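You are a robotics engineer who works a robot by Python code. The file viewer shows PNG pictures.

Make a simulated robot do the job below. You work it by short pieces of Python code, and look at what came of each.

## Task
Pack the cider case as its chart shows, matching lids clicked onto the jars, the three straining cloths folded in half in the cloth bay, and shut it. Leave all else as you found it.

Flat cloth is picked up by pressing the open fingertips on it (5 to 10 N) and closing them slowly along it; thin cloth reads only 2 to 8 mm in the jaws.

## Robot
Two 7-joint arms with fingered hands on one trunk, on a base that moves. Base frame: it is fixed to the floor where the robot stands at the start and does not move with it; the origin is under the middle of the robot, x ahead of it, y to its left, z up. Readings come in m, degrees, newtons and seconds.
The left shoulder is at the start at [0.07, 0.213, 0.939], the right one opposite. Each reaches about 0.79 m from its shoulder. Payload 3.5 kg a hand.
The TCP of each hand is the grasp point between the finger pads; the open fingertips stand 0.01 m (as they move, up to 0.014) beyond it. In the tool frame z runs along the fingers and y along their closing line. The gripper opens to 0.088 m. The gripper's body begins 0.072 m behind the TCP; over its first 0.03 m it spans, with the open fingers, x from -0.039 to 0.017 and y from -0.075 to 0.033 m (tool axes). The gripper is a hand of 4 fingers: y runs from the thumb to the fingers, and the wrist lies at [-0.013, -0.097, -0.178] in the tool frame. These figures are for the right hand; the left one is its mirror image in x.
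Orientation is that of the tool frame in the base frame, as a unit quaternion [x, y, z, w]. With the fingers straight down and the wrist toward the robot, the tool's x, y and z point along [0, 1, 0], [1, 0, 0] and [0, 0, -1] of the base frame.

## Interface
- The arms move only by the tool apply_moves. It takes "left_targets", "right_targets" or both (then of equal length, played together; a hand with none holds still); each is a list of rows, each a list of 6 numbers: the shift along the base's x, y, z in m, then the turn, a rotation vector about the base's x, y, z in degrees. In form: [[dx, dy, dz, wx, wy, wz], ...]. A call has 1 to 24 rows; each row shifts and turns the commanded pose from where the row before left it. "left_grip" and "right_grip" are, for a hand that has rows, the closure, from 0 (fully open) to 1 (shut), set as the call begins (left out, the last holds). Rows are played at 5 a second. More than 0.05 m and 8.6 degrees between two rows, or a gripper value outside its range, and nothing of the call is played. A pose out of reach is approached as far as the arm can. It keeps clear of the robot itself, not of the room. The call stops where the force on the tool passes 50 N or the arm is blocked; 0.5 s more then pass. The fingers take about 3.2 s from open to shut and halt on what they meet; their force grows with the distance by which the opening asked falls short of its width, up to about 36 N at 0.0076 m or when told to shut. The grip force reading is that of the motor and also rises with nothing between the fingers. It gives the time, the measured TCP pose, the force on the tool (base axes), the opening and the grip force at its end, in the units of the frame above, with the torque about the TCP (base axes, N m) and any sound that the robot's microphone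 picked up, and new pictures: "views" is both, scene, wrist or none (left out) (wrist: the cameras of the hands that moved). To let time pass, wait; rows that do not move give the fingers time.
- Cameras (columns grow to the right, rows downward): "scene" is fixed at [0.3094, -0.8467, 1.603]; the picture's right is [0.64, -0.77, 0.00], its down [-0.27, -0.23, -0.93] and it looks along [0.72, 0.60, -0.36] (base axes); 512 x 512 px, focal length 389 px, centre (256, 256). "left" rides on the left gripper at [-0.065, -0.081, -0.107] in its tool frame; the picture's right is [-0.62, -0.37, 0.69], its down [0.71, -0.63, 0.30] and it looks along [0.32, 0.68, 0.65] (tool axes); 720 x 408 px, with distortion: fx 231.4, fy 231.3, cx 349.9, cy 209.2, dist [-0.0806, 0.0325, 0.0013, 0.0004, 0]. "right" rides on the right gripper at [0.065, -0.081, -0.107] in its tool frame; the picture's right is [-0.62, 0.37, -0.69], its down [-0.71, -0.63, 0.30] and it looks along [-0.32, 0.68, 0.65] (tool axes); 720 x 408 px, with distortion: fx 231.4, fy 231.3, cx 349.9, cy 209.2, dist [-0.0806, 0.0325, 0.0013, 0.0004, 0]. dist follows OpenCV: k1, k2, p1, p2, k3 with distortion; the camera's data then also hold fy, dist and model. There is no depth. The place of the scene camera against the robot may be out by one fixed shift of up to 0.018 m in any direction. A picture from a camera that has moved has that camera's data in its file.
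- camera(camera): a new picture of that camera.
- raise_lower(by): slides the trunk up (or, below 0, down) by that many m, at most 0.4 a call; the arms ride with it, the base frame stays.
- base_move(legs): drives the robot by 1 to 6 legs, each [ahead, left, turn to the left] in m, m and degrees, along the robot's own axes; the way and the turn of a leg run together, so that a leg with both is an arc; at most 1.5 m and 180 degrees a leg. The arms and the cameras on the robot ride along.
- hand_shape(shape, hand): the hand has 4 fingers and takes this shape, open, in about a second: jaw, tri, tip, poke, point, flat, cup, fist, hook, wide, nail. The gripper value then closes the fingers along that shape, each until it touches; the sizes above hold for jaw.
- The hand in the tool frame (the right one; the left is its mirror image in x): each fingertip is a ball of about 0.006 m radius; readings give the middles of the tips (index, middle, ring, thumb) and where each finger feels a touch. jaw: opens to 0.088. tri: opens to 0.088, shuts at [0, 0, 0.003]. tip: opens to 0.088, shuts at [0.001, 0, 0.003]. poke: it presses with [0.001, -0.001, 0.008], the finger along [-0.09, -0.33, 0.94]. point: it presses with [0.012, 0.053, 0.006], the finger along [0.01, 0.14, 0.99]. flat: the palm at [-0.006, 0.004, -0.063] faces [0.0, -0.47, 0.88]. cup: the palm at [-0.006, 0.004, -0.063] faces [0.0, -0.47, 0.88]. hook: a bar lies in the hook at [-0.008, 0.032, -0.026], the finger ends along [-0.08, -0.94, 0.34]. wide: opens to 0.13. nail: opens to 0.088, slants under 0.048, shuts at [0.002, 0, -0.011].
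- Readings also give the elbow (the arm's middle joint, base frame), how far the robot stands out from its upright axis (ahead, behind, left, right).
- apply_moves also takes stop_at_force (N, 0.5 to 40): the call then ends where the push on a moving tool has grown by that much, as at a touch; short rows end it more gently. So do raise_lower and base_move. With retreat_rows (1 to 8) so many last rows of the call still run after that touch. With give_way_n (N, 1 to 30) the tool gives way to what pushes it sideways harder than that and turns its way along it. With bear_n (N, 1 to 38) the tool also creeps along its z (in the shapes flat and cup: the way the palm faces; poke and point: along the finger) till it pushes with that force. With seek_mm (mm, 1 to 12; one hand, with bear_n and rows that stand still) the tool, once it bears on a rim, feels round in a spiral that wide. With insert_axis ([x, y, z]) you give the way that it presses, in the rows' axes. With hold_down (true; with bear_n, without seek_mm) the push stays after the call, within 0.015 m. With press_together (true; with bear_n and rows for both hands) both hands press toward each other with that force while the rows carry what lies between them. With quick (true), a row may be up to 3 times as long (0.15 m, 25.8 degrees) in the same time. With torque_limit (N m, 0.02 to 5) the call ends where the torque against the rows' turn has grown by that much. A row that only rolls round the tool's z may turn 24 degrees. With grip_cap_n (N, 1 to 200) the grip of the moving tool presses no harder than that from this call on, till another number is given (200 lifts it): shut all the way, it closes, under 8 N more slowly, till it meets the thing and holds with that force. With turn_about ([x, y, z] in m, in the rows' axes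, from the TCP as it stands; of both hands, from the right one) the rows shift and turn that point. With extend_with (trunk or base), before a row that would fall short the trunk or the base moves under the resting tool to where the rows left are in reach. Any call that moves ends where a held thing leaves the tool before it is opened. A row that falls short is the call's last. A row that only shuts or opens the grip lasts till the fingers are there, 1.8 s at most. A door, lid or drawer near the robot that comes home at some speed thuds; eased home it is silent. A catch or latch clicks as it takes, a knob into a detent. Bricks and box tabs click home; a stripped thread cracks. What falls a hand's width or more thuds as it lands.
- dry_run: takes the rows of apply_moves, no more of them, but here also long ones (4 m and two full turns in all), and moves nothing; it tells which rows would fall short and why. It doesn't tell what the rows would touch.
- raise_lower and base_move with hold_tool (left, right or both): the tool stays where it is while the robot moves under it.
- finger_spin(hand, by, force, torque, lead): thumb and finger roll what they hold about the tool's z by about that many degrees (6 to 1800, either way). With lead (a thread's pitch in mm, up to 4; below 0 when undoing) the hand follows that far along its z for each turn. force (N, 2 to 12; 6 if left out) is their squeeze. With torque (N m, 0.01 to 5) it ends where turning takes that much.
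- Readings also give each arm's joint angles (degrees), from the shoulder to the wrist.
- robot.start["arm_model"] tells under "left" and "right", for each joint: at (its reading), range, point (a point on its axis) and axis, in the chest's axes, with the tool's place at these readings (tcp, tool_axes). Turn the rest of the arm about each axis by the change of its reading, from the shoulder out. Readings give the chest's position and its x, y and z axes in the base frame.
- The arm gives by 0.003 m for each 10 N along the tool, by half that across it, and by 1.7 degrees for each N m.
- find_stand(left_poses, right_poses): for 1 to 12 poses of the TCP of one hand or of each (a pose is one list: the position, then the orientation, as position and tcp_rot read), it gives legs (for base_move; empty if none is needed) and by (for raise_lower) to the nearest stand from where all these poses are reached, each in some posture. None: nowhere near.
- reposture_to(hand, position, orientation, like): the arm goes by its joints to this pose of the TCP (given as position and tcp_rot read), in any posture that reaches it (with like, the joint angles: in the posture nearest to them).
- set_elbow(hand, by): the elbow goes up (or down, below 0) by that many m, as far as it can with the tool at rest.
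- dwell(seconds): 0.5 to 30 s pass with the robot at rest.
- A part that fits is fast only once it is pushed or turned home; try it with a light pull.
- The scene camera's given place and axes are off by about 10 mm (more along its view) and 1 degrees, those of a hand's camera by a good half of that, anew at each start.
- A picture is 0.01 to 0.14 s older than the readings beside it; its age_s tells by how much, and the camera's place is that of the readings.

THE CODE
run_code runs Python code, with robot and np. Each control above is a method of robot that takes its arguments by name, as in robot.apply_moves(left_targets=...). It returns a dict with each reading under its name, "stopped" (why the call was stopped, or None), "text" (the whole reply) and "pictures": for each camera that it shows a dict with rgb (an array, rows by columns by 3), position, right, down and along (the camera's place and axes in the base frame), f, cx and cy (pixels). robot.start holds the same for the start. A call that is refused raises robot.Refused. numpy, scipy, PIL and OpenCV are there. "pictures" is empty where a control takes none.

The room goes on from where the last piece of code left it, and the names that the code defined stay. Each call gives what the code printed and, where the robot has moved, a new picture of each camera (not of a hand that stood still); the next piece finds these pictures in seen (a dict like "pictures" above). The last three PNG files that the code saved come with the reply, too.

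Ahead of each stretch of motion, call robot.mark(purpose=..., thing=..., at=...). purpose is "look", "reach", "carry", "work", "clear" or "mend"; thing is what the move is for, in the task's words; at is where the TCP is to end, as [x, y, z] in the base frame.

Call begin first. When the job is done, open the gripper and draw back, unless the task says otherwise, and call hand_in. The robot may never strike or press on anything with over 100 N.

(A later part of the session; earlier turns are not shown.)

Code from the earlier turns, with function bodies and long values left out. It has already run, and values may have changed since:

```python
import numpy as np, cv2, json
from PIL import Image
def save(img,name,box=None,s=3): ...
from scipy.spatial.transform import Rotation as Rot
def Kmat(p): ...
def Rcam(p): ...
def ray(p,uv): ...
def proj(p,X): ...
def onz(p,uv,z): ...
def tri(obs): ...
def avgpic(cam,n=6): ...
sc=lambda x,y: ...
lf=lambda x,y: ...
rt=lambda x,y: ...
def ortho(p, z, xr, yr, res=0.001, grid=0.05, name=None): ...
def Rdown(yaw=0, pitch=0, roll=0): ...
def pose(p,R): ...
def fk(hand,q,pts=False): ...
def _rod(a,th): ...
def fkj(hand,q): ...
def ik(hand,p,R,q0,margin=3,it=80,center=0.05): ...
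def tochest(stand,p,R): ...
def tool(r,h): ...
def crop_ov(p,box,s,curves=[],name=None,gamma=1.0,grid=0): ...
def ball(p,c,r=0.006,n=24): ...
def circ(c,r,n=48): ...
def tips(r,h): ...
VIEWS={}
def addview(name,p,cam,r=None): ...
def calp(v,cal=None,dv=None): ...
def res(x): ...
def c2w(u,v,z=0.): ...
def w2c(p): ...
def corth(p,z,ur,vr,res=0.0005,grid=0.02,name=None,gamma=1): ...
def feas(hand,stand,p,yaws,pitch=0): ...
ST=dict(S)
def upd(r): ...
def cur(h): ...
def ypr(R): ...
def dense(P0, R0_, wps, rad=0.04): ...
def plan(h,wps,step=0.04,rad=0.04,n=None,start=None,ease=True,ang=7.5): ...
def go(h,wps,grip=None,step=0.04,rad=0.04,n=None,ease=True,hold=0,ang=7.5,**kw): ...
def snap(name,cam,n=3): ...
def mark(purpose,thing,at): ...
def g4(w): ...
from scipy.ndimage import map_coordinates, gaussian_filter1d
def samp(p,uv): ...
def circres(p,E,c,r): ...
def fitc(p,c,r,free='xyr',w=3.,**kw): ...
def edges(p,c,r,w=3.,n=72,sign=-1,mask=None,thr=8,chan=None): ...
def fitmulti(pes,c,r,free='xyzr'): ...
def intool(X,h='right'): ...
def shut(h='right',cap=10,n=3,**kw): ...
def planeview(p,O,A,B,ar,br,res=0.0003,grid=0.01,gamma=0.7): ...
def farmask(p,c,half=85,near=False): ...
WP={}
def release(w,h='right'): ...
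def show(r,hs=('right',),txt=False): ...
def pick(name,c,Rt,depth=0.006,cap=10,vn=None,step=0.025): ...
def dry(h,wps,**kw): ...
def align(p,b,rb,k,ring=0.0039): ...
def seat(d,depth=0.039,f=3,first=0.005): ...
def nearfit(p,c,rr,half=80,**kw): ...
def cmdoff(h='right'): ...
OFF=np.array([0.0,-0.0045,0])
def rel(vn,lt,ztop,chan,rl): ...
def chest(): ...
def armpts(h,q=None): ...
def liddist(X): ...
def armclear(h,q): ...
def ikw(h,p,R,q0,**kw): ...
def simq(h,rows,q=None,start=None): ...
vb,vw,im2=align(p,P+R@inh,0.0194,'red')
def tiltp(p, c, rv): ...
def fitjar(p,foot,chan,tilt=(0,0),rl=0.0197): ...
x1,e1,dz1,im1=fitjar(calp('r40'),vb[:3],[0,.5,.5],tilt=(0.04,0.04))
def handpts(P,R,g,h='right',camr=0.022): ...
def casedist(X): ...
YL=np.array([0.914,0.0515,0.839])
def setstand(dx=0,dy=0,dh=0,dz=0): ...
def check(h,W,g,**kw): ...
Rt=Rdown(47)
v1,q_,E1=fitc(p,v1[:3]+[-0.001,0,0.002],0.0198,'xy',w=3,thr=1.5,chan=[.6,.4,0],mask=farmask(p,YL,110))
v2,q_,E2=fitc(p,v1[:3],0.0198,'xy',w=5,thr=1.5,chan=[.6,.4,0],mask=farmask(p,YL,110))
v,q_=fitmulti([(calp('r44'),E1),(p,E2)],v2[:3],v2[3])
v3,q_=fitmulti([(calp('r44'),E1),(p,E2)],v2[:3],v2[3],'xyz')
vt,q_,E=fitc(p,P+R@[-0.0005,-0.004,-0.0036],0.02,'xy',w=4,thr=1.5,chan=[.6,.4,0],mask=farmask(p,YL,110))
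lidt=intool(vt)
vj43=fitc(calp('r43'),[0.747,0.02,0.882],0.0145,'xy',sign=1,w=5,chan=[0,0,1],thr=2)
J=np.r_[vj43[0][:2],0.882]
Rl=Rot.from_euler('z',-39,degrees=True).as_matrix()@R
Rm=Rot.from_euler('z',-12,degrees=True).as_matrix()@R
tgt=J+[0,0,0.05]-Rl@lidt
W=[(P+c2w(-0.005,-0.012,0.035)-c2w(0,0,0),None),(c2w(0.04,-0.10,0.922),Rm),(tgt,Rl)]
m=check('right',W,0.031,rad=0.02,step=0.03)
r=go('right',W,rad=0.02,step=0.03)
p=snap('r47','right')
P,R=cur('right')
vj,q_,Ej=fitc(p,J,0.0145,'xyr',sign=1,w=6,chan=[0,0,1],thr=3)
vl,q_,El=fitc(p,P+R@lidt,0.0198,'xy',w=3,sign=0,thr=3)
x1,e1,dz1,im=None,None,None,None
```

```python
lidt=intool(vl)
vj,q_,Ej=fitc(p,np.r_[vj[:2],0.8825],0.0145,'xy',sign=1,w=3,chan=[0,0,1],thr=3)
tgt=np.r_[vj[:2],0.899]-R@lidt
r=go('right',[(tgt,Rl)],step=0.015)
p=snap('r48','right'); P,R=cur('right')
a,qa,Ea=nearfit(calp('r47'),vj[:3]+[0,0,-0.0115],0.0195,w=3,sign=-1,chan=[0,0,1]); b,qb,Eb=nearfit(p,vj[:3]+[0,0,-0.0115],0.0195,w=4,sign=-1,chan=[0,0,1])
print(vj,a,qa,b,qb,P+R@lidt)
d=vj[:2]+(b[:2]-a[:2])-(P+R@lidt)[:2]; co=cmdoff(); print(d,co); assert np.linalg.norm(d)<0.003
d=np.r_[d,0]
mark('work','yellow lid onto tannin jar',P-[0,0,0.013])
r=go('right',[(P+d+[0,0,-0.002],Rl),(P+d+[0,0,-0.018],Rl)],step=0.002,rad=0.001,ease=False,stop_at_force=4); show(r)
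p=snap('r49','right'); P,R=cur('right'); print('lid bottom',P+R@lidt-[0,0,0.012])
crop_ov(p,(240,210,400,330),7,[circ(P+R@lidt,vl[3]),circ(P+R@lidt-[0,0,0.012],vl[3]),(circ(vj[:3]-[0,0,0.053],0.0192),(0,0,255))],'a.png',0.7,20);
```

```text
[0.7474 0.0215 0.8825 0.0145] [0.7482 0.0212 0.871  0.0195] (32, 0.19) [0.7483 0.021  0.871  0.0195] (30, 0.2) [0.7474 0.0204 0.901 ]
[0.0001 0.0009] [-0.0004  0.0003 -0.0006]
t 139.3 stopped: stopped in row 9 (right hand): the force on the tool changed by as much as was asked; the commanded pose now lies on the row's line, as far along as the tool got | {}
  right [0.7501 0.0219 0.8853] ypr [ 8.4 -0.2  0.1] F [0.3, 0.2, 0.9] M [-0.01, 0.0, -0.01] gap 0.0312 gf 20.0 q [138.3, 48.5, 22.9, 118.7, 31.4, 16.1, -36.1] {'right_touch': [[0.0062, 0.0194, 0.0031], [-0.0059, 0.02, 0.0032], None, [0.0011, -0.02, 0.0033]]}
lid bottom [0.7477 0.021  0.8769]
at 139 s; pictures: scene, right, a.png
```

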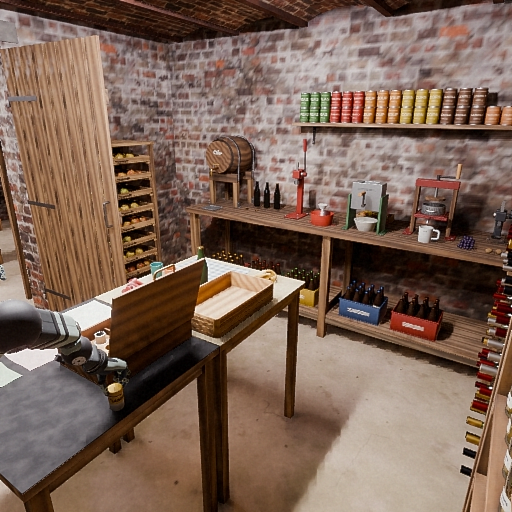

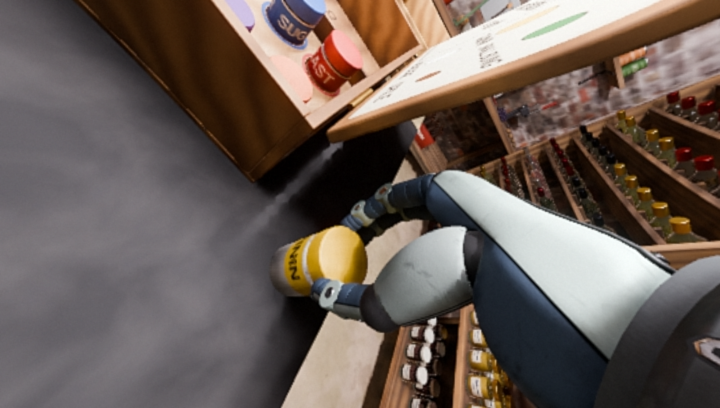

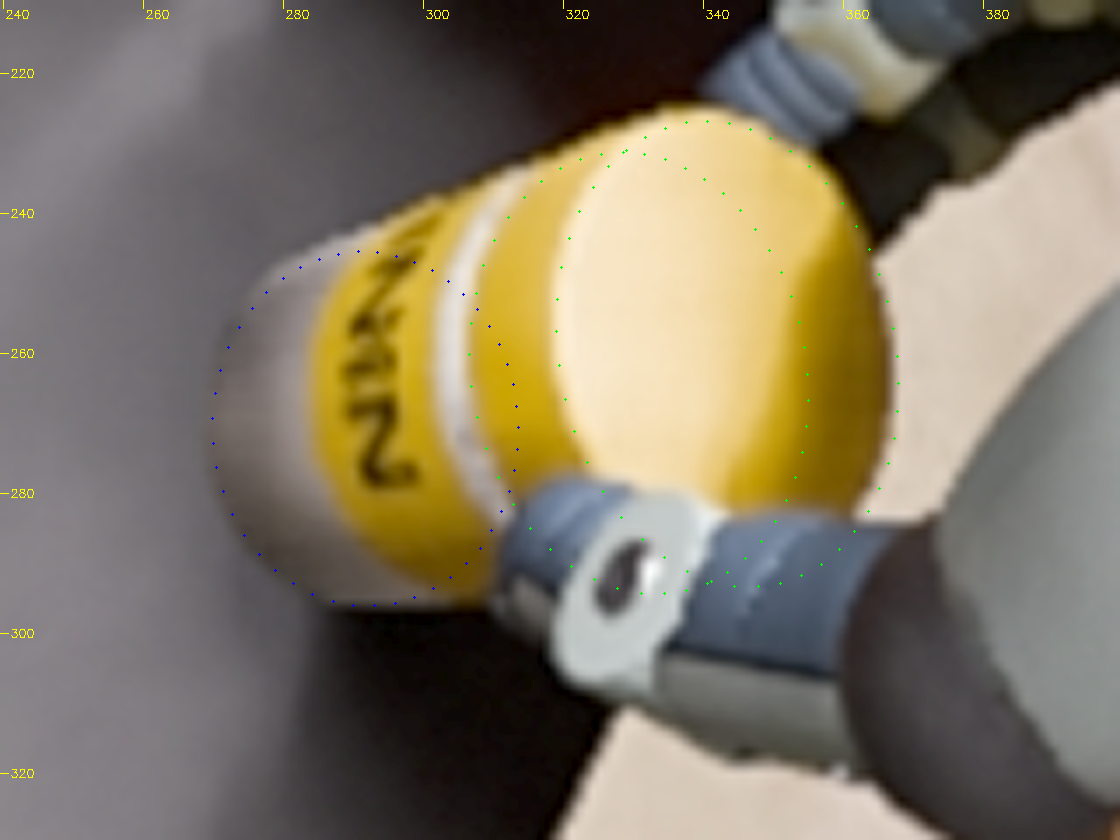

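```python
r=upd(robot.apply_moves(right_targets=[[0.]*6]*8,right_grip=1.0,grip_cap_n=36,bear_n=24)); show(r)
p=snap('r50','right'); P,R=cur('right')
crop_ov(p,(240,210,400,330),7,[circ(P+R@lidt,vl[3]),circ(P+R@lidt-[0,0,0.012],vl[3])],'a.png',0.7,20);
```

```text
t 141.2 stopped: None | {'heard': 'snap'}
  right [0.7511 0.0243 0.8813] ypr [8.2 0.7 0.1] F [-2.8, -3.0, 24.5] M [-0.05, 0.07, -0.08] gap 0.0263 gf 36.0 q [136.6, 48.1, 23.1, 118.1, 30.1, 17.3, -36.3] {'right_mean force': [-2.09, -2.44, 19.09], 'right_touch': [[0.0056, 0.0175, 0.0034], [-0.0046, 0.0206, 0.0033], None, [-0.0041, -0.0205, 0.003]]}
at 141 s; pictures: scene, right, a.png
```

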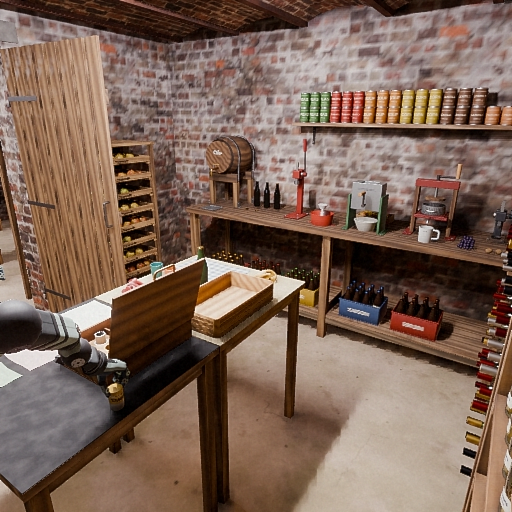

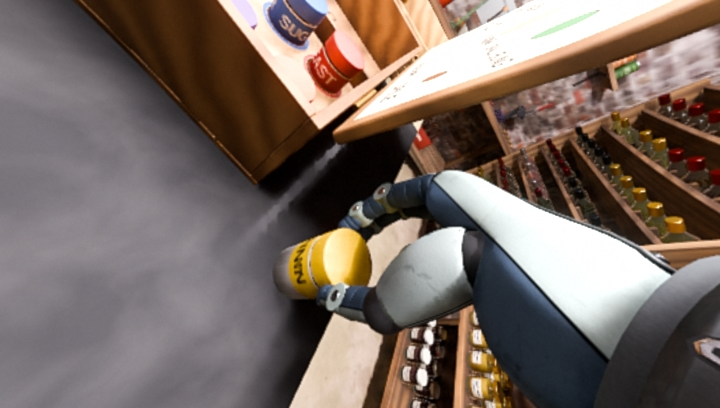

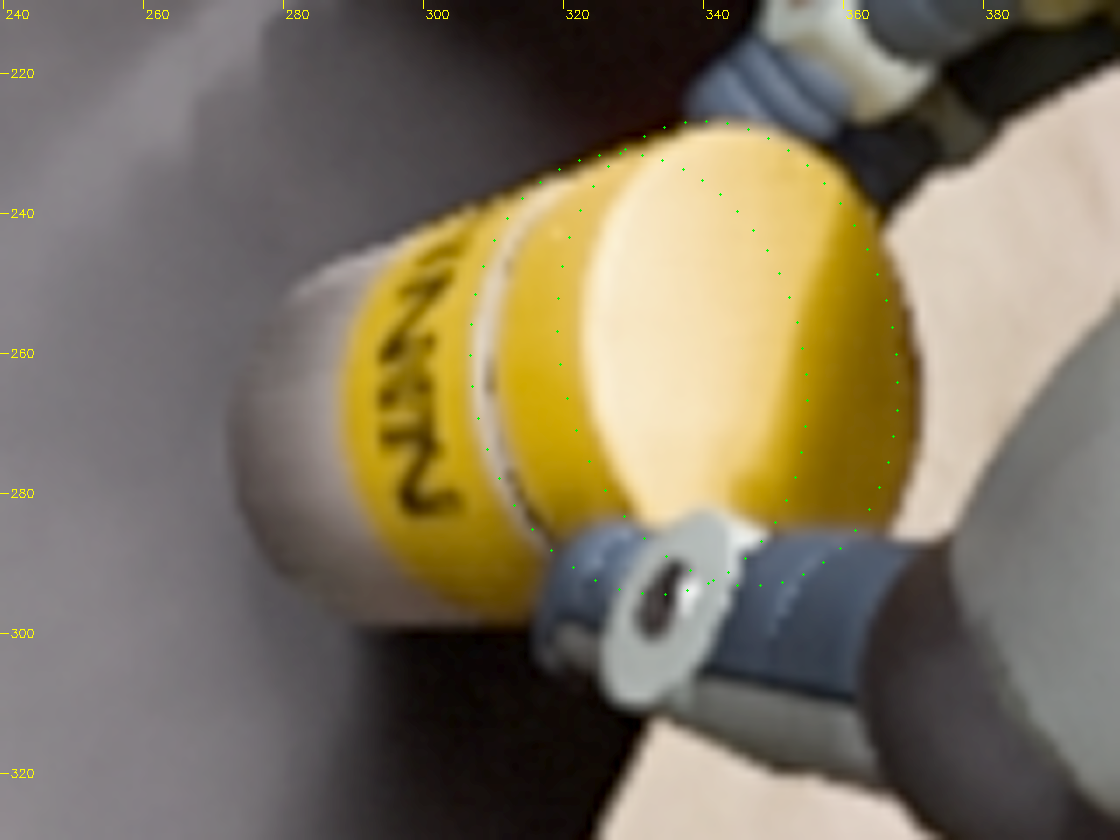

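```python
co=cmdoff(); print(co)
P,R=cur('right')
x2,e2,dz2,im2=fitjar(p,np.array([0.7477,0.021,0.828]),[0,0,1]); print(x2[:3],np.degrees(x2[3:]),e2,dz2,intool(x2))
inh=intool(x2)
Rt=Rl
tgt=WP['yel'][:3]+[0.002,0,0.012]-Rt@inh
W=[(P+[-0.008,0.0,0.035]-co,Rl),(c2w(-0.085,-0.02,0.96)-co,None),(c2w(-0.04,0.12,0.99)-co,None),(np.r_[tgt[:2],0.985]-co,Rt),(tgt-co,None)]
m=check('right',W,0.031,rad=0.03)
assert dry('right',W,rad=0.03) and m[:,2].min()>0.008
mark('carry','tannin jar',tgt-[0,0,0.035])
r=go('right',W,rad=0.03,grip_cap_n=20); show(r)
p=snap('r51','right'); P,R=cur('right')
vb,vw,im2=align(p,P+R@inh,0.0194,'yel')
x1,e1,dz1,im1=fitjar(p,vb[:3],[0,0,1]); print(x1[:3],np.degrees(x1[3:]),e1,dz1)
Image.fromarray(im2).save('b.png');Image.fromarray(im1).save('a.png')
```

```text
[-0.0015 -0.0017 -0.0122]
[0.7467 0.0235 0.8314] [0.5266 0.2578] 0.1831995360331191 [0.     0.0224 0.0421 0.0576] [-0.0003 -0.005   0.0499]
ikerr 0.000 arm-lid axis [0.096 0.104 0.128 0.146 0.151 0.163 0.183 0.188 0.182 0.183 0.189 0.193 0.183 0.178] 
 hand-lid [0.018 0.    0.013 0.025 0.037 0.067 0.102 0.125 0.131 0.138 0.144 0.147 0.137 0.133] 
 hand-case [0.049 0.052 0.063 0.08  0.082 0.083 0.087 0.087 0.085 0.084 0.083 0.073 0.036 0.019]
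Traceback (most recent call last):
  File "code64", line 10, in <module>
    assert dry('right',W,rad=0.03) and m[:,2].min()>0.008
           ^^^^^^^^^^^^^^^^^^^^^^^^^^^^^^^^^^^^^^^^^^^^^^
AssertionError
at 141 s; pictures: scene
```

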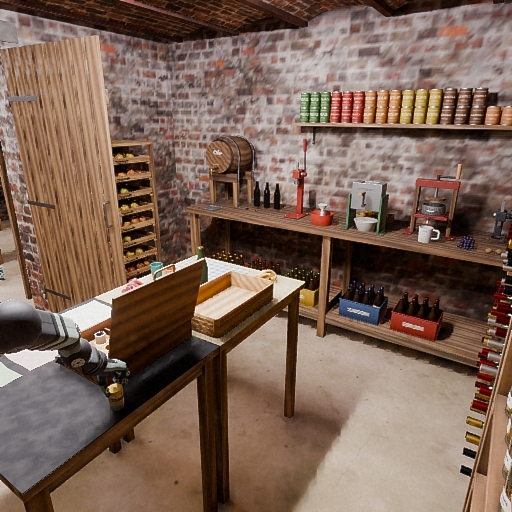

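```python
W=[(P+[-0.008,-0.002,0.025]-co,Rl),(c2w(-0.10,-0.06,0.94)-co,None),(c2w(-0.07,0.11,0.99)-co,None),(np.r_[tgt[:2],0.985]-co,Rt),(tgt-co,None)]
m=check('right',W,0.031,rad=0.03)
assert dry('right',W,rad=0.03) and m[:,2].min()>0.008
mark('carry','tannin jar',tgt-[0,0,0.035])
r=go('right',W,rad=0.03,grip_cap_n=20); show(r)
p=snap('r51','right'); P,R=cur('right')
vb,vw,im2=align(p,P+R@inh,0.0194,'yel')
x1,e1,dz1,im1=fitjar(p,vb[:3],[0,0,1]); print(x1[:3],np.degrees(x1[3:]),e1,dz1)
Image.fromarray(im2).save('b.png');Image.fromarray(im1).save('a.png')
```

```text
ikerr 0.000 arm-lid axis [0.097 0.118 0.149 0.157 0.159 0.17  0.188 0.196 0.185 0.179 0.182 0.188 0.192 0.183 0.178] 
 hand-lid [0.019 0.015 0.038 0.042 0.037 0.057 0.088 0.114 0.122 0.129 0.136 0.143 0.147 0.137 0.133] 
 hand-case [0.049 0.058 0.079 0.081 0.084 0.089 0.094 0.092 0.087 0.085 0.084 0.083 0.073 0.036 0.019]
t 144.6 stopped: None | {}
  right [0.8857 0.2599 0.9221] ypr [ 8.8 -0.6  0.2] F [0.1, -0.2, -0.5] M [0.03, 0.03, 0.02] gap 0.0279 gf 20.2 q [119.4, -0.9, 34.9, 69.0, 33.5, -10.4, -12.9] {'right_touch': [[0.0058, 0.0176, 0.003], [-0.0068, 0.0193, 0.0037], None, [-0.0049, -0.0204, 0.0029]]}
foot [0.8789 0.2582 0.8723 0.0194] (34, 0.15) [-0.0008 -0.0064  0.0499] well [0.8801 0.2606 0.86   0.0205] (30, 0.2) d [0.0012 0.0023] pred d [-0.0001  0.0016]
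[0.8794 0.2578 0.8705] [-0.3704  1.8262] 0.21508448212767883 [0.     0.0223 0.0424 0.0575]
at 145 s; pictures: scene, right, b.png, a.png
```

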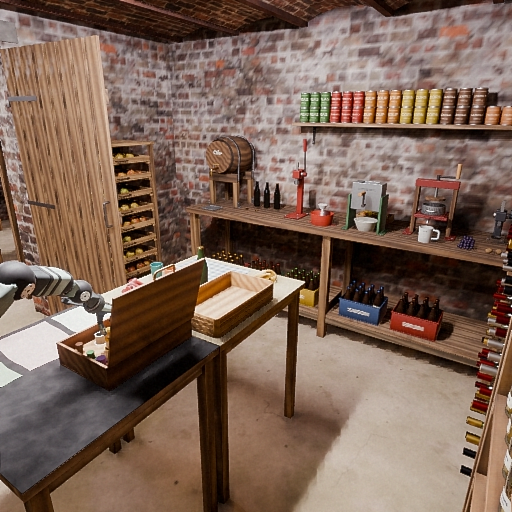

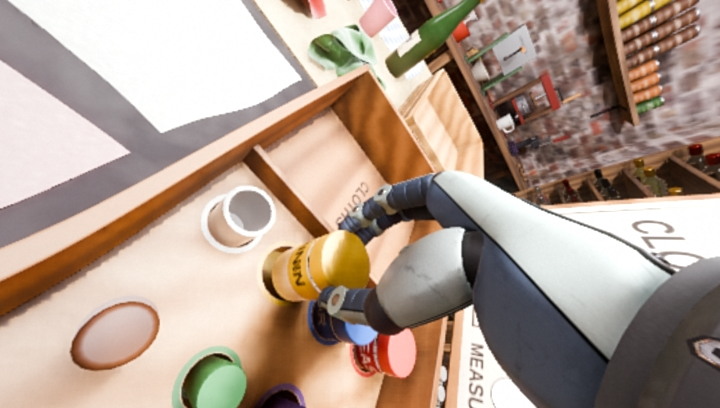

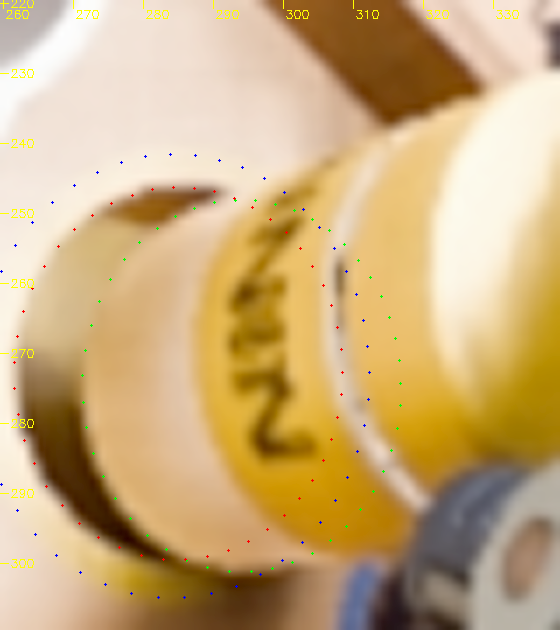

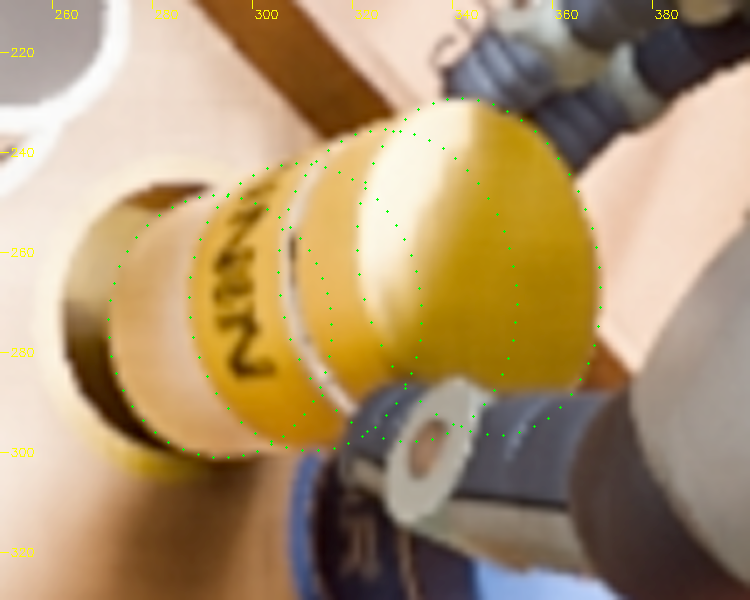

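```python
P,R=cur('right'); foot=np.array([0.8793,0.2579,0.871]); inh=intool(foot)
Rt=Rot.from_rotvec(np.radians([0,-1.3,0])).as_matrix()@R
t1=np.r_[vw[:2],0.866]-Rt@inh
r=go('right',[(t1,Rt),(t1-[0,0,0.034],Rt)],step=0.005,rad=0.002,ease=False,ang=2.5,stop_at_force=3); show(r)
P,R=cur('right'); print(P+R@inh)
assert (P+R@inh)[2]<0.843
mark('clear','tannin jar',[0.74,0.27,1.02])
r=release(0.046)
W=[(P+[0,0,0.08],None),(np.array([0.80,0.27,1.02]),Rdown(7))]
r=go('right',W); show(r)
p=snap('r52','right'); pl=snap('l52','left')
crop_ov(p,(180,150,480,400),4,[],'a.png',1,20)
crop_ov(pl,(400,0,720,170),4,[],'b.png',1,20);
```

```text
t 146.7 stopped: stopped in row 8 (right hand): the force on the tool changed by as much as was asked; the commanded pose now lies on the row's line, as far along as the tool got | {}
  right [0.885  0.2632 0.8932] ypr [8.6 0.6 0.2] F [0.0, -0.2, 0.5] M [0.03, -0.04, 0.01] gap 0.0279 gf 20.6 q [116.3, -1.4, 34.1, 69.7, 32.0, -5.9, -11.7] {'right_touch': [[0.006, 0.0177, 0.0028], [-0.0063, 0.0196, 0.0046], None, [-0.0035, -0.0214, 0.0031]]}
[0.8797 0.2614 0.842 ]
t 150.6 stopped: None | {}
  right [0.7997 0.2702 1.0197] ypr [ 6.9  0.1 -0.1] F [-0.3, 0.0, 0.0] M [0.01, -0.03, 0.0] gap 0.0472 gf 0.0 q [140.0, 2.2, 42.5, 91.7, 42.3, -11.5, -1.8] {}
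at 151 s; pictures: scene, right, a.png, b.png
```

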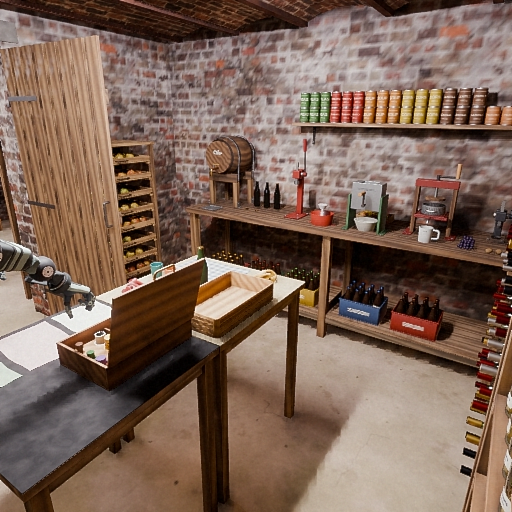

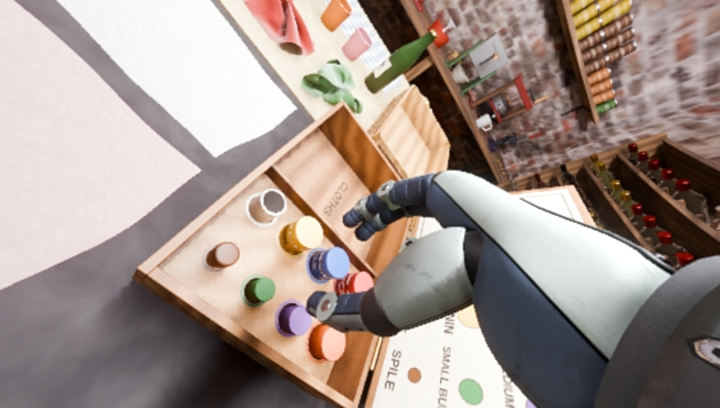

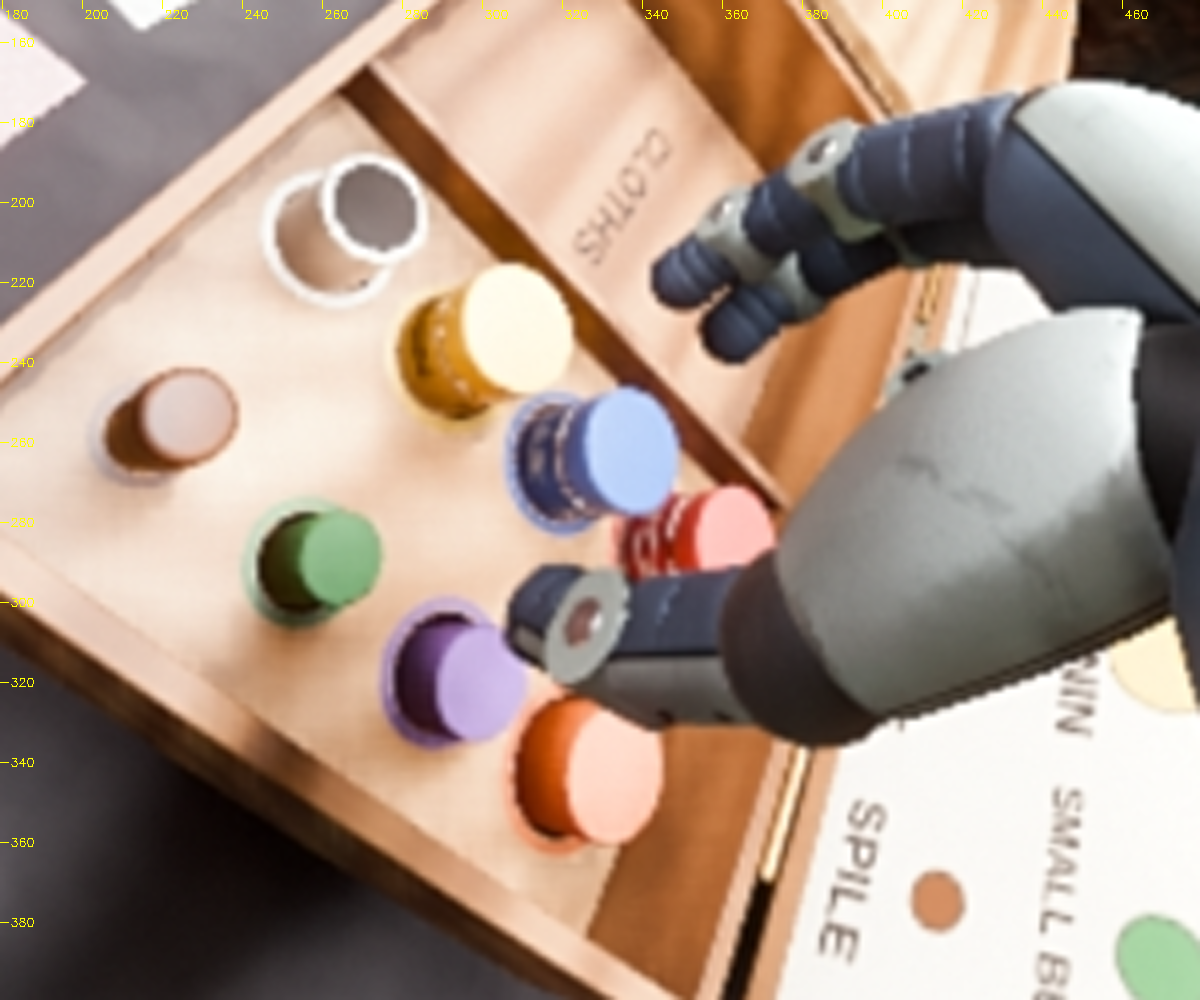

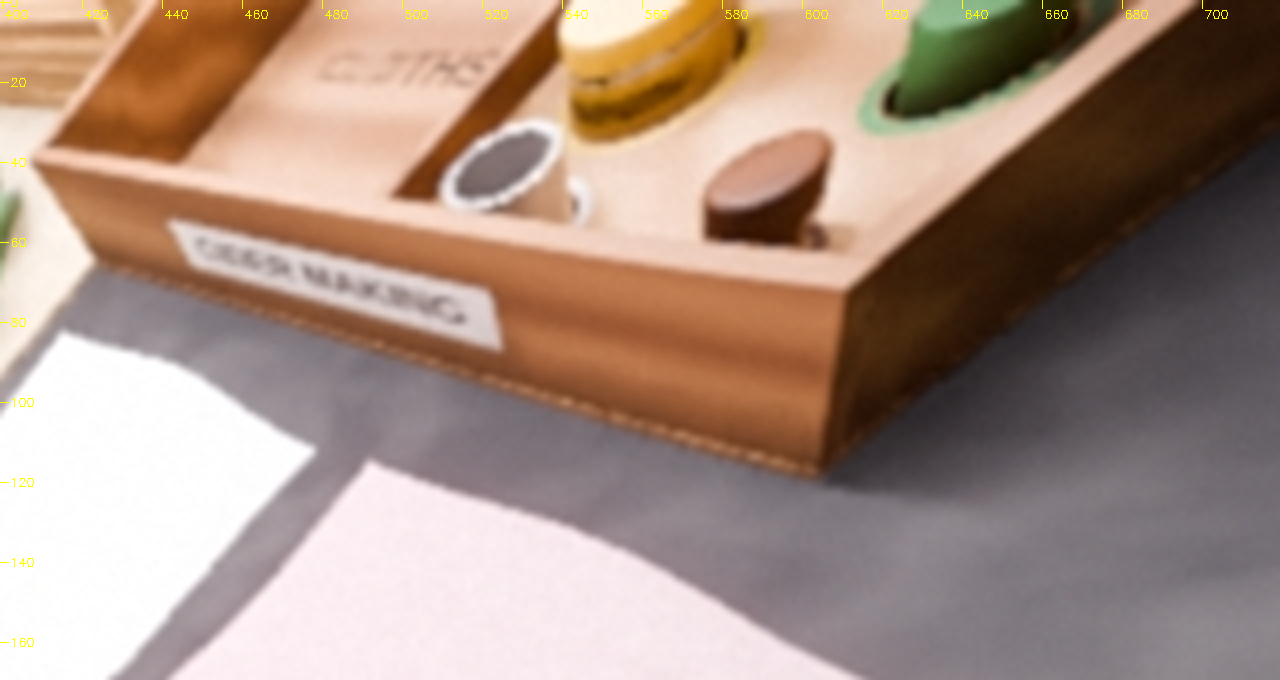

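```python
p=calp('r52')
for k,ch in [('yel',[0,0,1]),('blue',[1,0,0]),('red',[0,.5,.5])]:
    c=np.r_[WP[k][:2],0.894]; v,q_,E=fitc(p,c,0.0198,'xy',w=4,sign=0,thr=3); print(k,w2c(v),q_)
ims=[corth(calp(n),0.828,(-0.36,0.42),(0.22,0.66),0.001,0.05) for n in ('l43','r4','r19')]
Image.fromarray(np.hstack(ims)).save('a.png')
ims=[corth(calp(n),0.828,(-0.36,0.42),(0.22,0.66),0.001,0.05) for n in ('l0','l52','s5')]
Image.fromarray(np.hstack(ims)).save('b.png')
print(ST['chest position'],ST['robot x, y, heading'])
```

```text
yel [0.1345 0.1542 0.894  0.0198] (71, 0.64)
blue [0.133  0.0969 0.894  0.0198] (72, 0.52)
red [0.1363 0.0412 0.894  0.0198] (55, 0.24)
[0.2265, 0.2522, 1.1171] [0.225, 0.2526, 5.9]
at 151 s; pictures: a.png, b.png
```

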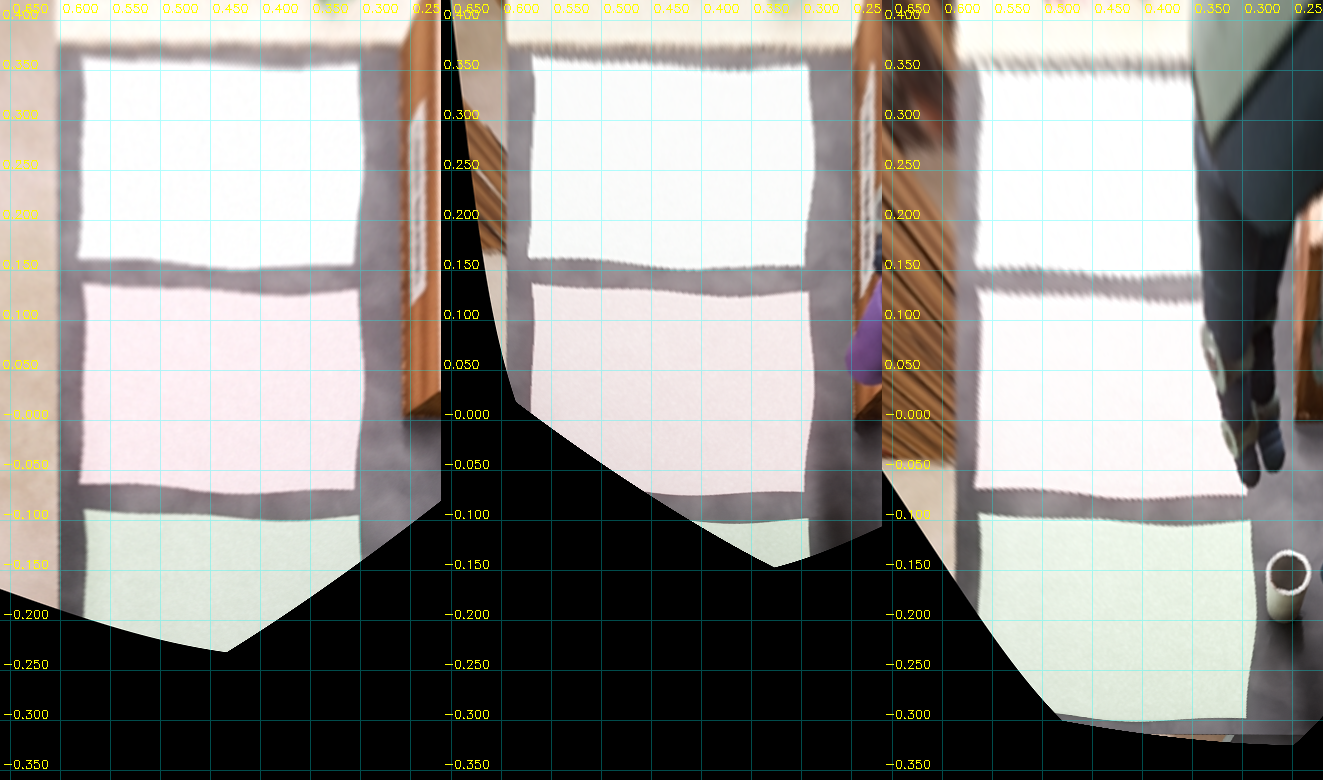

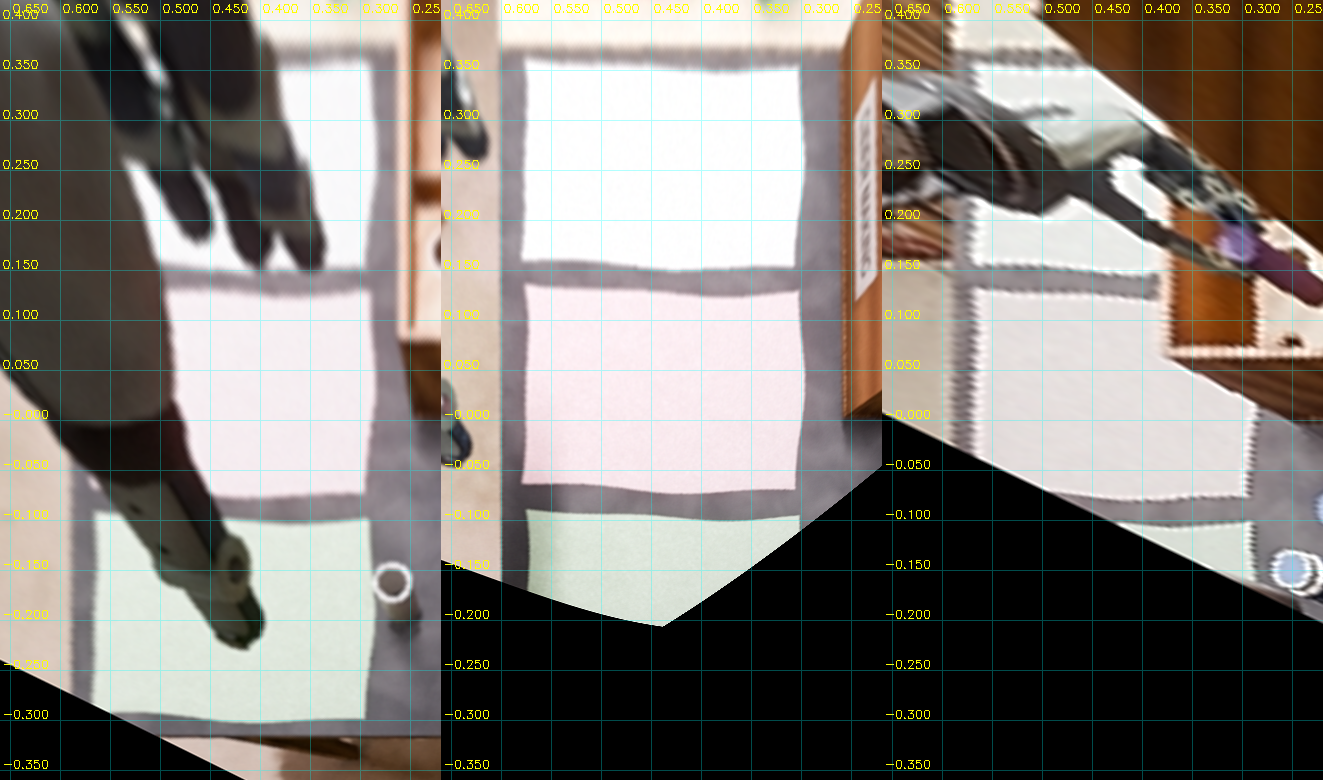

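```python
def prof(vn,A,B,half=0.012,n=300):
    p=calp(vn); A=np.array(A);B=np.array(B); t=np.linspace(0,1,n)[:,None]; L=A+(B-A)*t; d=(B-A)/np.linalg.norm(B-A); nr=np.array([-d[1],d[0]])
    s_=np.linspace(-half,half,161); Q=L[:,None]+nr*s_[None,:,None]
    X=np.array([c2w(u,v,0.829) for u,v in Q.reshape(-1,2)]); I=samp(p,proj(p,X).reshape(n,-1,2)).mean(-1)
    g=np.abs(gaussian_filter1d(I,3,axis=1,order=1)); g=np.where(g>0.5*g.max(1,keepdims=True),g,0); return t[:,0]*np.linalg.norm(B-A),(g*s_).sum(1)/g.sum(1)
im=np.full((900,1300,3),255,np.uint8)
for i,(vn,A,B) in enumerate([('r19',(-0.297,0.293),(-0.10,0.293)),('r22',(-0.099,0.30),(-0.095,0.565)),('r21',(0.155,0.30),(0.158,0.565)),('r25',(-0.29,0.293),(-0.10,0.293))]):
    t,e=prof(vn,A,B); e=gaussian_filter1d(e,1.5)
    for a,b in zip(t,e):
        if np.isfinite(b): cv2.circle(im,(int(20+a*4500),int(120+i*210-b*15000)),2,(0,0,0),-1)
for k in range(0,29,2): cv2.line(im,(20+k*45,0),(20+k*45,900),(200,200,255),1); cv2.putText(im,str(k*10),(22+k*45,12),0,0.4,(0,0,0),1)
Image.fromarray(im).save('a.png')
for u in [0.25,0.33,0.40]:
    t=robot.find_stand(right_poses=[pose(c2w(u,0.06,0.95),Rdown(7))],left_poses=[pose(c2w(u,0.24,0.95),Rdown(7))]); print(u,t['text'].replace('\n',' '))
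```

```text
code68:6: RuntimeWarning: invalid value encountered in divide
  g=np.abs(gaussian_filter1d(I,3,axis=1,order=1)); g=np.where(g>0.5*g.max(1,keepdims=True),g,0); return t[:,0]*np.linalg.norm(B-A),(g*s_).sum(1)/g.sum(1)
0.25 legs: [[0.15, 0.0, 0.0]] by: 0.1
0.33 legs: [[0.525, -0.45, 0.0], [0.0, 0.0, 60.0]] by: -0.1
0.4 legs: [[0.6, -0.525, 0.0], [0.0, 0.0, 60.0]] by: 0.0
at 151 s; pictures: scene, a.png
```

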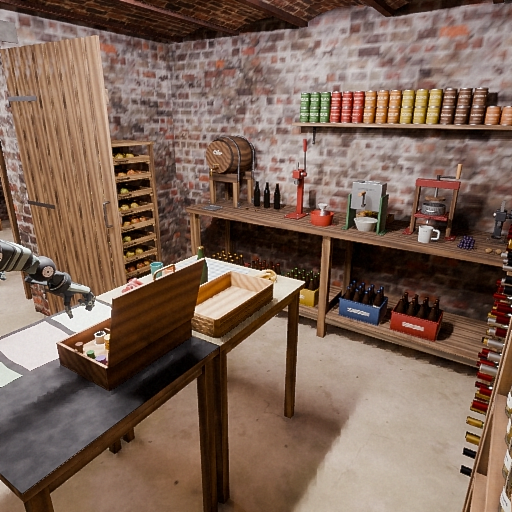

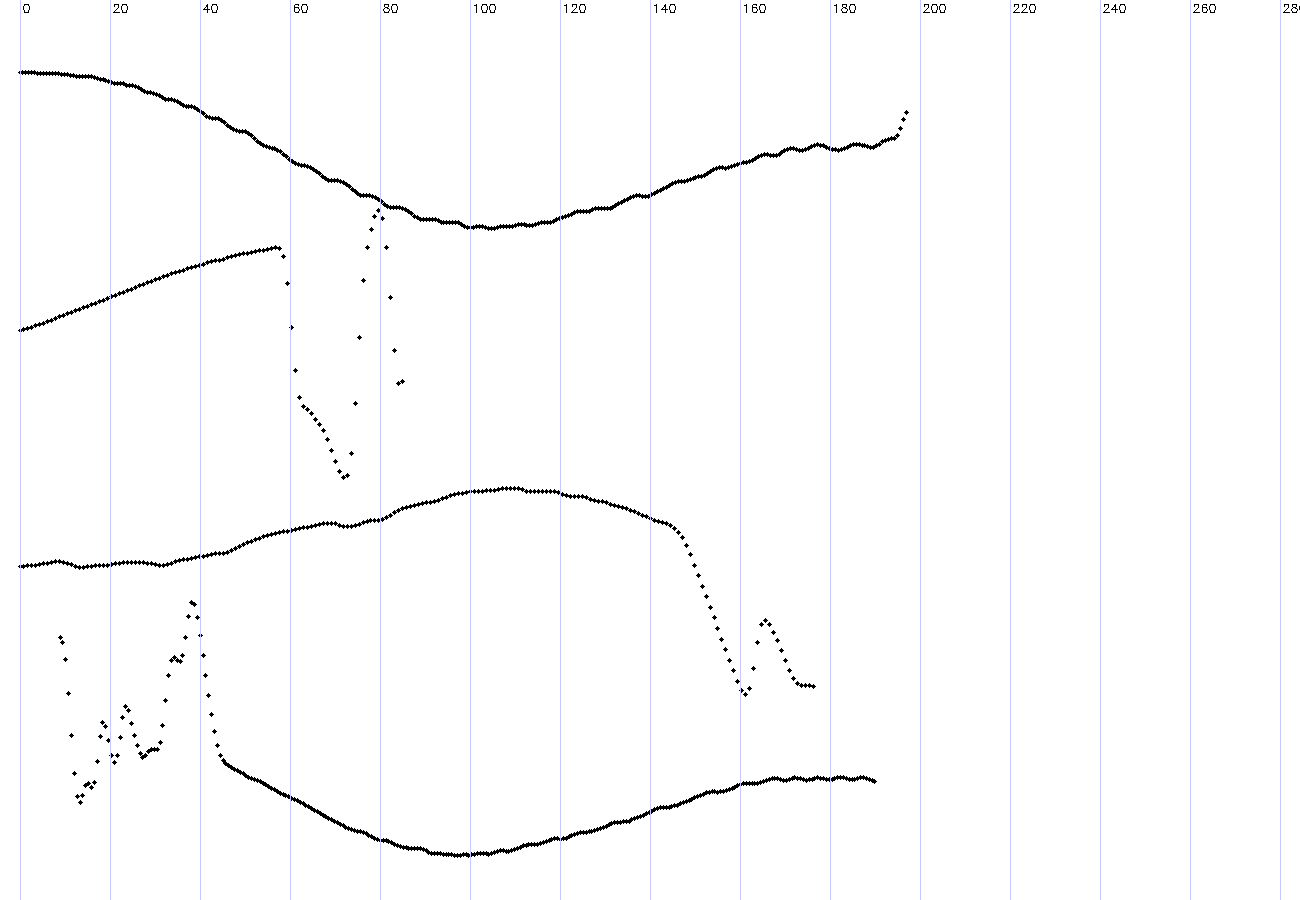

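```python
def plan2(WL,WR_,**kw):
    n=max(len(plan('left',WL,**kw)),len(plan('right',WR_,**kw)))
    return plan('left',WL,n=n,**kw),plan('right',WR_,n=n,**kw)
def dry2(WL,WR_,**kw):
    a,b=plan2(WL,WR_,**kw); t=robot.dry_run(left_targets=a[:24],right_targets=b[:24])['text']; ok=t.startswith('every row')
    if not ok: print(len(a),t)
    return ok
def go2(WL,WR_,lg=None,rg=None,step=0.04,rad=0.04,ease=True,**kw):
    a,b=plan2(WL,WR_,step=step,rad=rad,ease=ease)
    for i in range(0,len(a),24):
        k=dict(left_targets=a[i:i+24],right_targets=b[i:i+24])
        if lg is not None: k['left_grip']=float(lg)
        if rg is not None: k['right_grip']=float(rg)
        r=upd(robot.apply_moves(**k,**kw))
        if r['stopped']: break
    return r
print(w2c(cur('left')[0]),w2c(cur('right')[0]),w2c(ST['chest position']))
G=c2w(-0.197,0.432,0.83)
WR_=[(G+[0.03,-0.03,0.13],Rdown(97)),(G+[0,0,0.07],Rdown(97))]
WL=[(c2w(-0.13,0.74,1.06),Rdown(-50))]
print(dry2(WL,WR_),dry2(WL,WR_+[(G,Rdown(97))]))
for q,ep,P_,R_ in simq('right',plan('right',WR_+[(G,Rdown(97))]))[::3]: print(P_,np.round(q),round(ep,3),armpts('right',q)[0][3],armclear('right',q).min())
q,ep,P_,R_=simq('left',plan('left',WL))[-1]; print(np.round(q),ep,armpts('left',q)[0][3])
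```

```text
[-0.0513  0.5125  1.0748] [0.0538 0.172  1.0197] [-0.5175  0.223   1.1171]
15 left hand would fall short: row 10, 11, 12, 13 (row 10: joint 1, 5 at its end (1 is at the shoulder); short by 0.018 m and 4.0 degrees; another posture of the arm reaches the last pose; with extend_with the robot looks for a place from which the rows are in reach)
left fingertips at the last pose, as now bent (base frame): [[0.576, 0.771, 1.058], [0.587, 0.779, 1.058], [0.598, 0.788, 1.061], [0.516, 0.85, 1.059]]
right fingertips at the last pose, as now bent (base frame): [[0.509, 0.526, 0.896], [0.523, 0.528, 0.896], [0.542, 0.495, 0.947], [0.524, 0.469, 0.897]]
17 left hand would fall short: row 11, 12, 13, 14 (row 11: joint 1, 5 at its end (1 is at the shoulder); short by 0.015 m and 3.0 degrees; another posture of the arm reaches the last pose; with extend_with the robot looks for a place from which the rows are in reach)
left fingertips at the last pose, as now bent (base frame): [[0.575, 0.77, 1.059], [0.586, 0.778, 1.058], [0.597, 0.787, 1.062], [0.515, 0.849, 1.06]]
right fingertips at the last pose, as now bent (base frame): [[0.509, 0.526, 0.826], [0.523, 0.528, 0.826], [0.541, 0.495, 0.877], [0.523, 0.468, 0.827]]
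False False
[0.7887 0.2789 1.0171] [140.   3.  43.  93.  40. -11.  -4.] 0.0 [0.5201 0.0742 1.3305] 0.228
[0.7284 0.3266 1.0027] [141.   5.  47. 103.  31.  -6. -15.] 0.0 [0.5158 0.0644 1.3355] 0.262
[0.6681 0.3743 0.9883] [140.   4.  50. 108.  21.  -6. -28.] 0.0 [0.5197 0.0708 1.3313] 0.288
[0.6079 0.422  0.9739] [137.  -0.  54. 107.  13.  -9. -41.] 0.0 [0.5266 0.0946 1.3203] 0.298
[0.5482 0.4702 0.9513] [132.  -9.  56. 101.   6. -15. -54.] 0.0 [0.5315 0.138  1.2992] 0.308
[0.5195 0.4982 0.8474] [120. -20.  51.  97.   5.  -3. -56.] 0.0 [0.5448 0.1948 1.2338] 0.3
[ 161.   57.    6.   58.   83.  -70. -162.] 2.0218274671598237e-16 [0.3246 0.7235 1.2621]
at 151 s; pictures: scene
```

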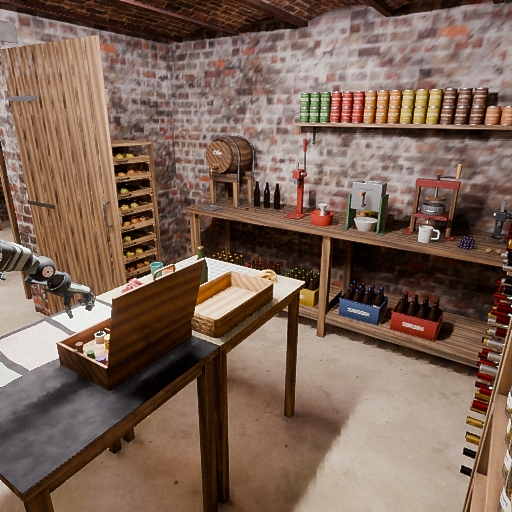

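```python
def fakecam(h,P,R):
    V=VIEWS['l52' if h=='left' else 'r52']; p=calp(V); q=dict(p); q['position']=P+R@(V['R'].T@(p['position']-V['P'])); q['right'],q['down'],q['along']=(R@V['R'].T@Rcam(p)).T; return q
for (u,v,z,yaw,pit) in [(-0.05,0.70,0.98,-70,0),(0.0,0.68,1.0,-80,0),(-0.05,0.68,1.0,-90,0),(-0.1,0.68,0.97,-75,15),(0.0,0.66,1.0,-100,10)]:
    WL=[(c2w(u,v,z),Rdown(yaw,pit))]
    t=robot.dry_run(left_targets=plan('left',WL))['text'].split('\n')[0]
    q,ep,P_,R_=simq('left',plan('left',WL))[-1]
    print((u,v,z,yaw,pit),t[:110],np.round(q),np.round(proj(fakecam('left',P_,R_),[G+[0,0,0.05],c2w(0.03,0.432,0.88),c2w(0.25,0.432,0.88)])).tolist())
```

```text
(-0.05, 0.7, 0.98, -70, 0) every row is in reach [ 134.   50.   12.   54.   48.  -81. -151.] [[435.0, 41.0], [327.0, 149.0], [264.0, 215.0]]
(0.0, 0.68, 1.0, -80, 0) every row is in reach [ 120.   40.   12.   35.   28.  -98. -140.] [[440.0, 47.0], [341.0, 162.0], [275.0, 240.0]]
(-0.05, 0.68, 1.0, -90, 0) every row is in reach [ 131.   40.    2.   51.   38.  -96. -161.] [[388.0, 96.0], [312.0, 204.0], [256.0, 287.0]]
(-0.1, 0.68, 0.97, -75, 15) every row is in reach [ 139.   59.   11.   61.   55.  -88. -164.] [[425.0, 111.0], [332.0, 206.0], [275.0, 266.0]]
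(0.0, 0.66, 1.0, -100, 10) left hand would fall short: row 15, 16 (row 15: joint 6 at its end (1 is at the shoulder); short by 0.004 m an [ 109.   40.   21.   23.    6. -114. -135.] [[410.0, 112.0], [340.0, 223.0], [278.0, 321.0]]
at 151 s; pictures: scene
```

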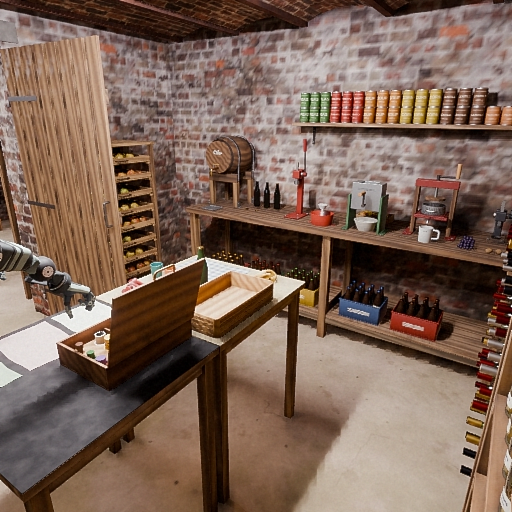

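```python
WL=[(c2w(-0.05,0.70,0.97),Rdown(-75,10))]
assert dry2(WL,WR_)
mark('reach','green straining cloth',G+[0,0,0.07])
r=go2(WL,WR_,rg=g4(0.07)); show(r,('left','right')); print(ST['right_fingertips'])
p=snap('r53','right'); pl=snap('l53','left')
Image.fromarray(np.hstack([corth(q,0.827,(-0.36,0.0),(0.24,0.64),0.0007,0.02) for q in (p,pl)])).save('a.png')
```

```text
t 154.6 stopped: None | {}
  left [0.6322 0.781  0.9705] ypr [-74.8  10.3   0. ] F [0.5, -0.4, 0.4] M [0.09, 0.06, -0.04] gap 0.0876 gf 0.0 q [127.0, 52.7, 13.8, 47.3, 39.0, -93.5, -150.9] {}
  right [0.5197 0.4981 0.8998] ypr [97.  -0.2  0. ] F [0.0, 0.1, -0.1] M [0.0, 0.01, 0.01] gap 0.0727 gf 0.0 q [127.2, -16.8, 55.9, 99.9, 7.1, -7.4, -52.4] {}
[[0.0068, 0.0411, 0.0038], [-0.0073, 0.0405, 0.0035], [-0.022, -0.0066, -0.0474], [0.0006, -0.0428, 0.0028]]
at 155 s; pictures: scene, right, left, a.png
```

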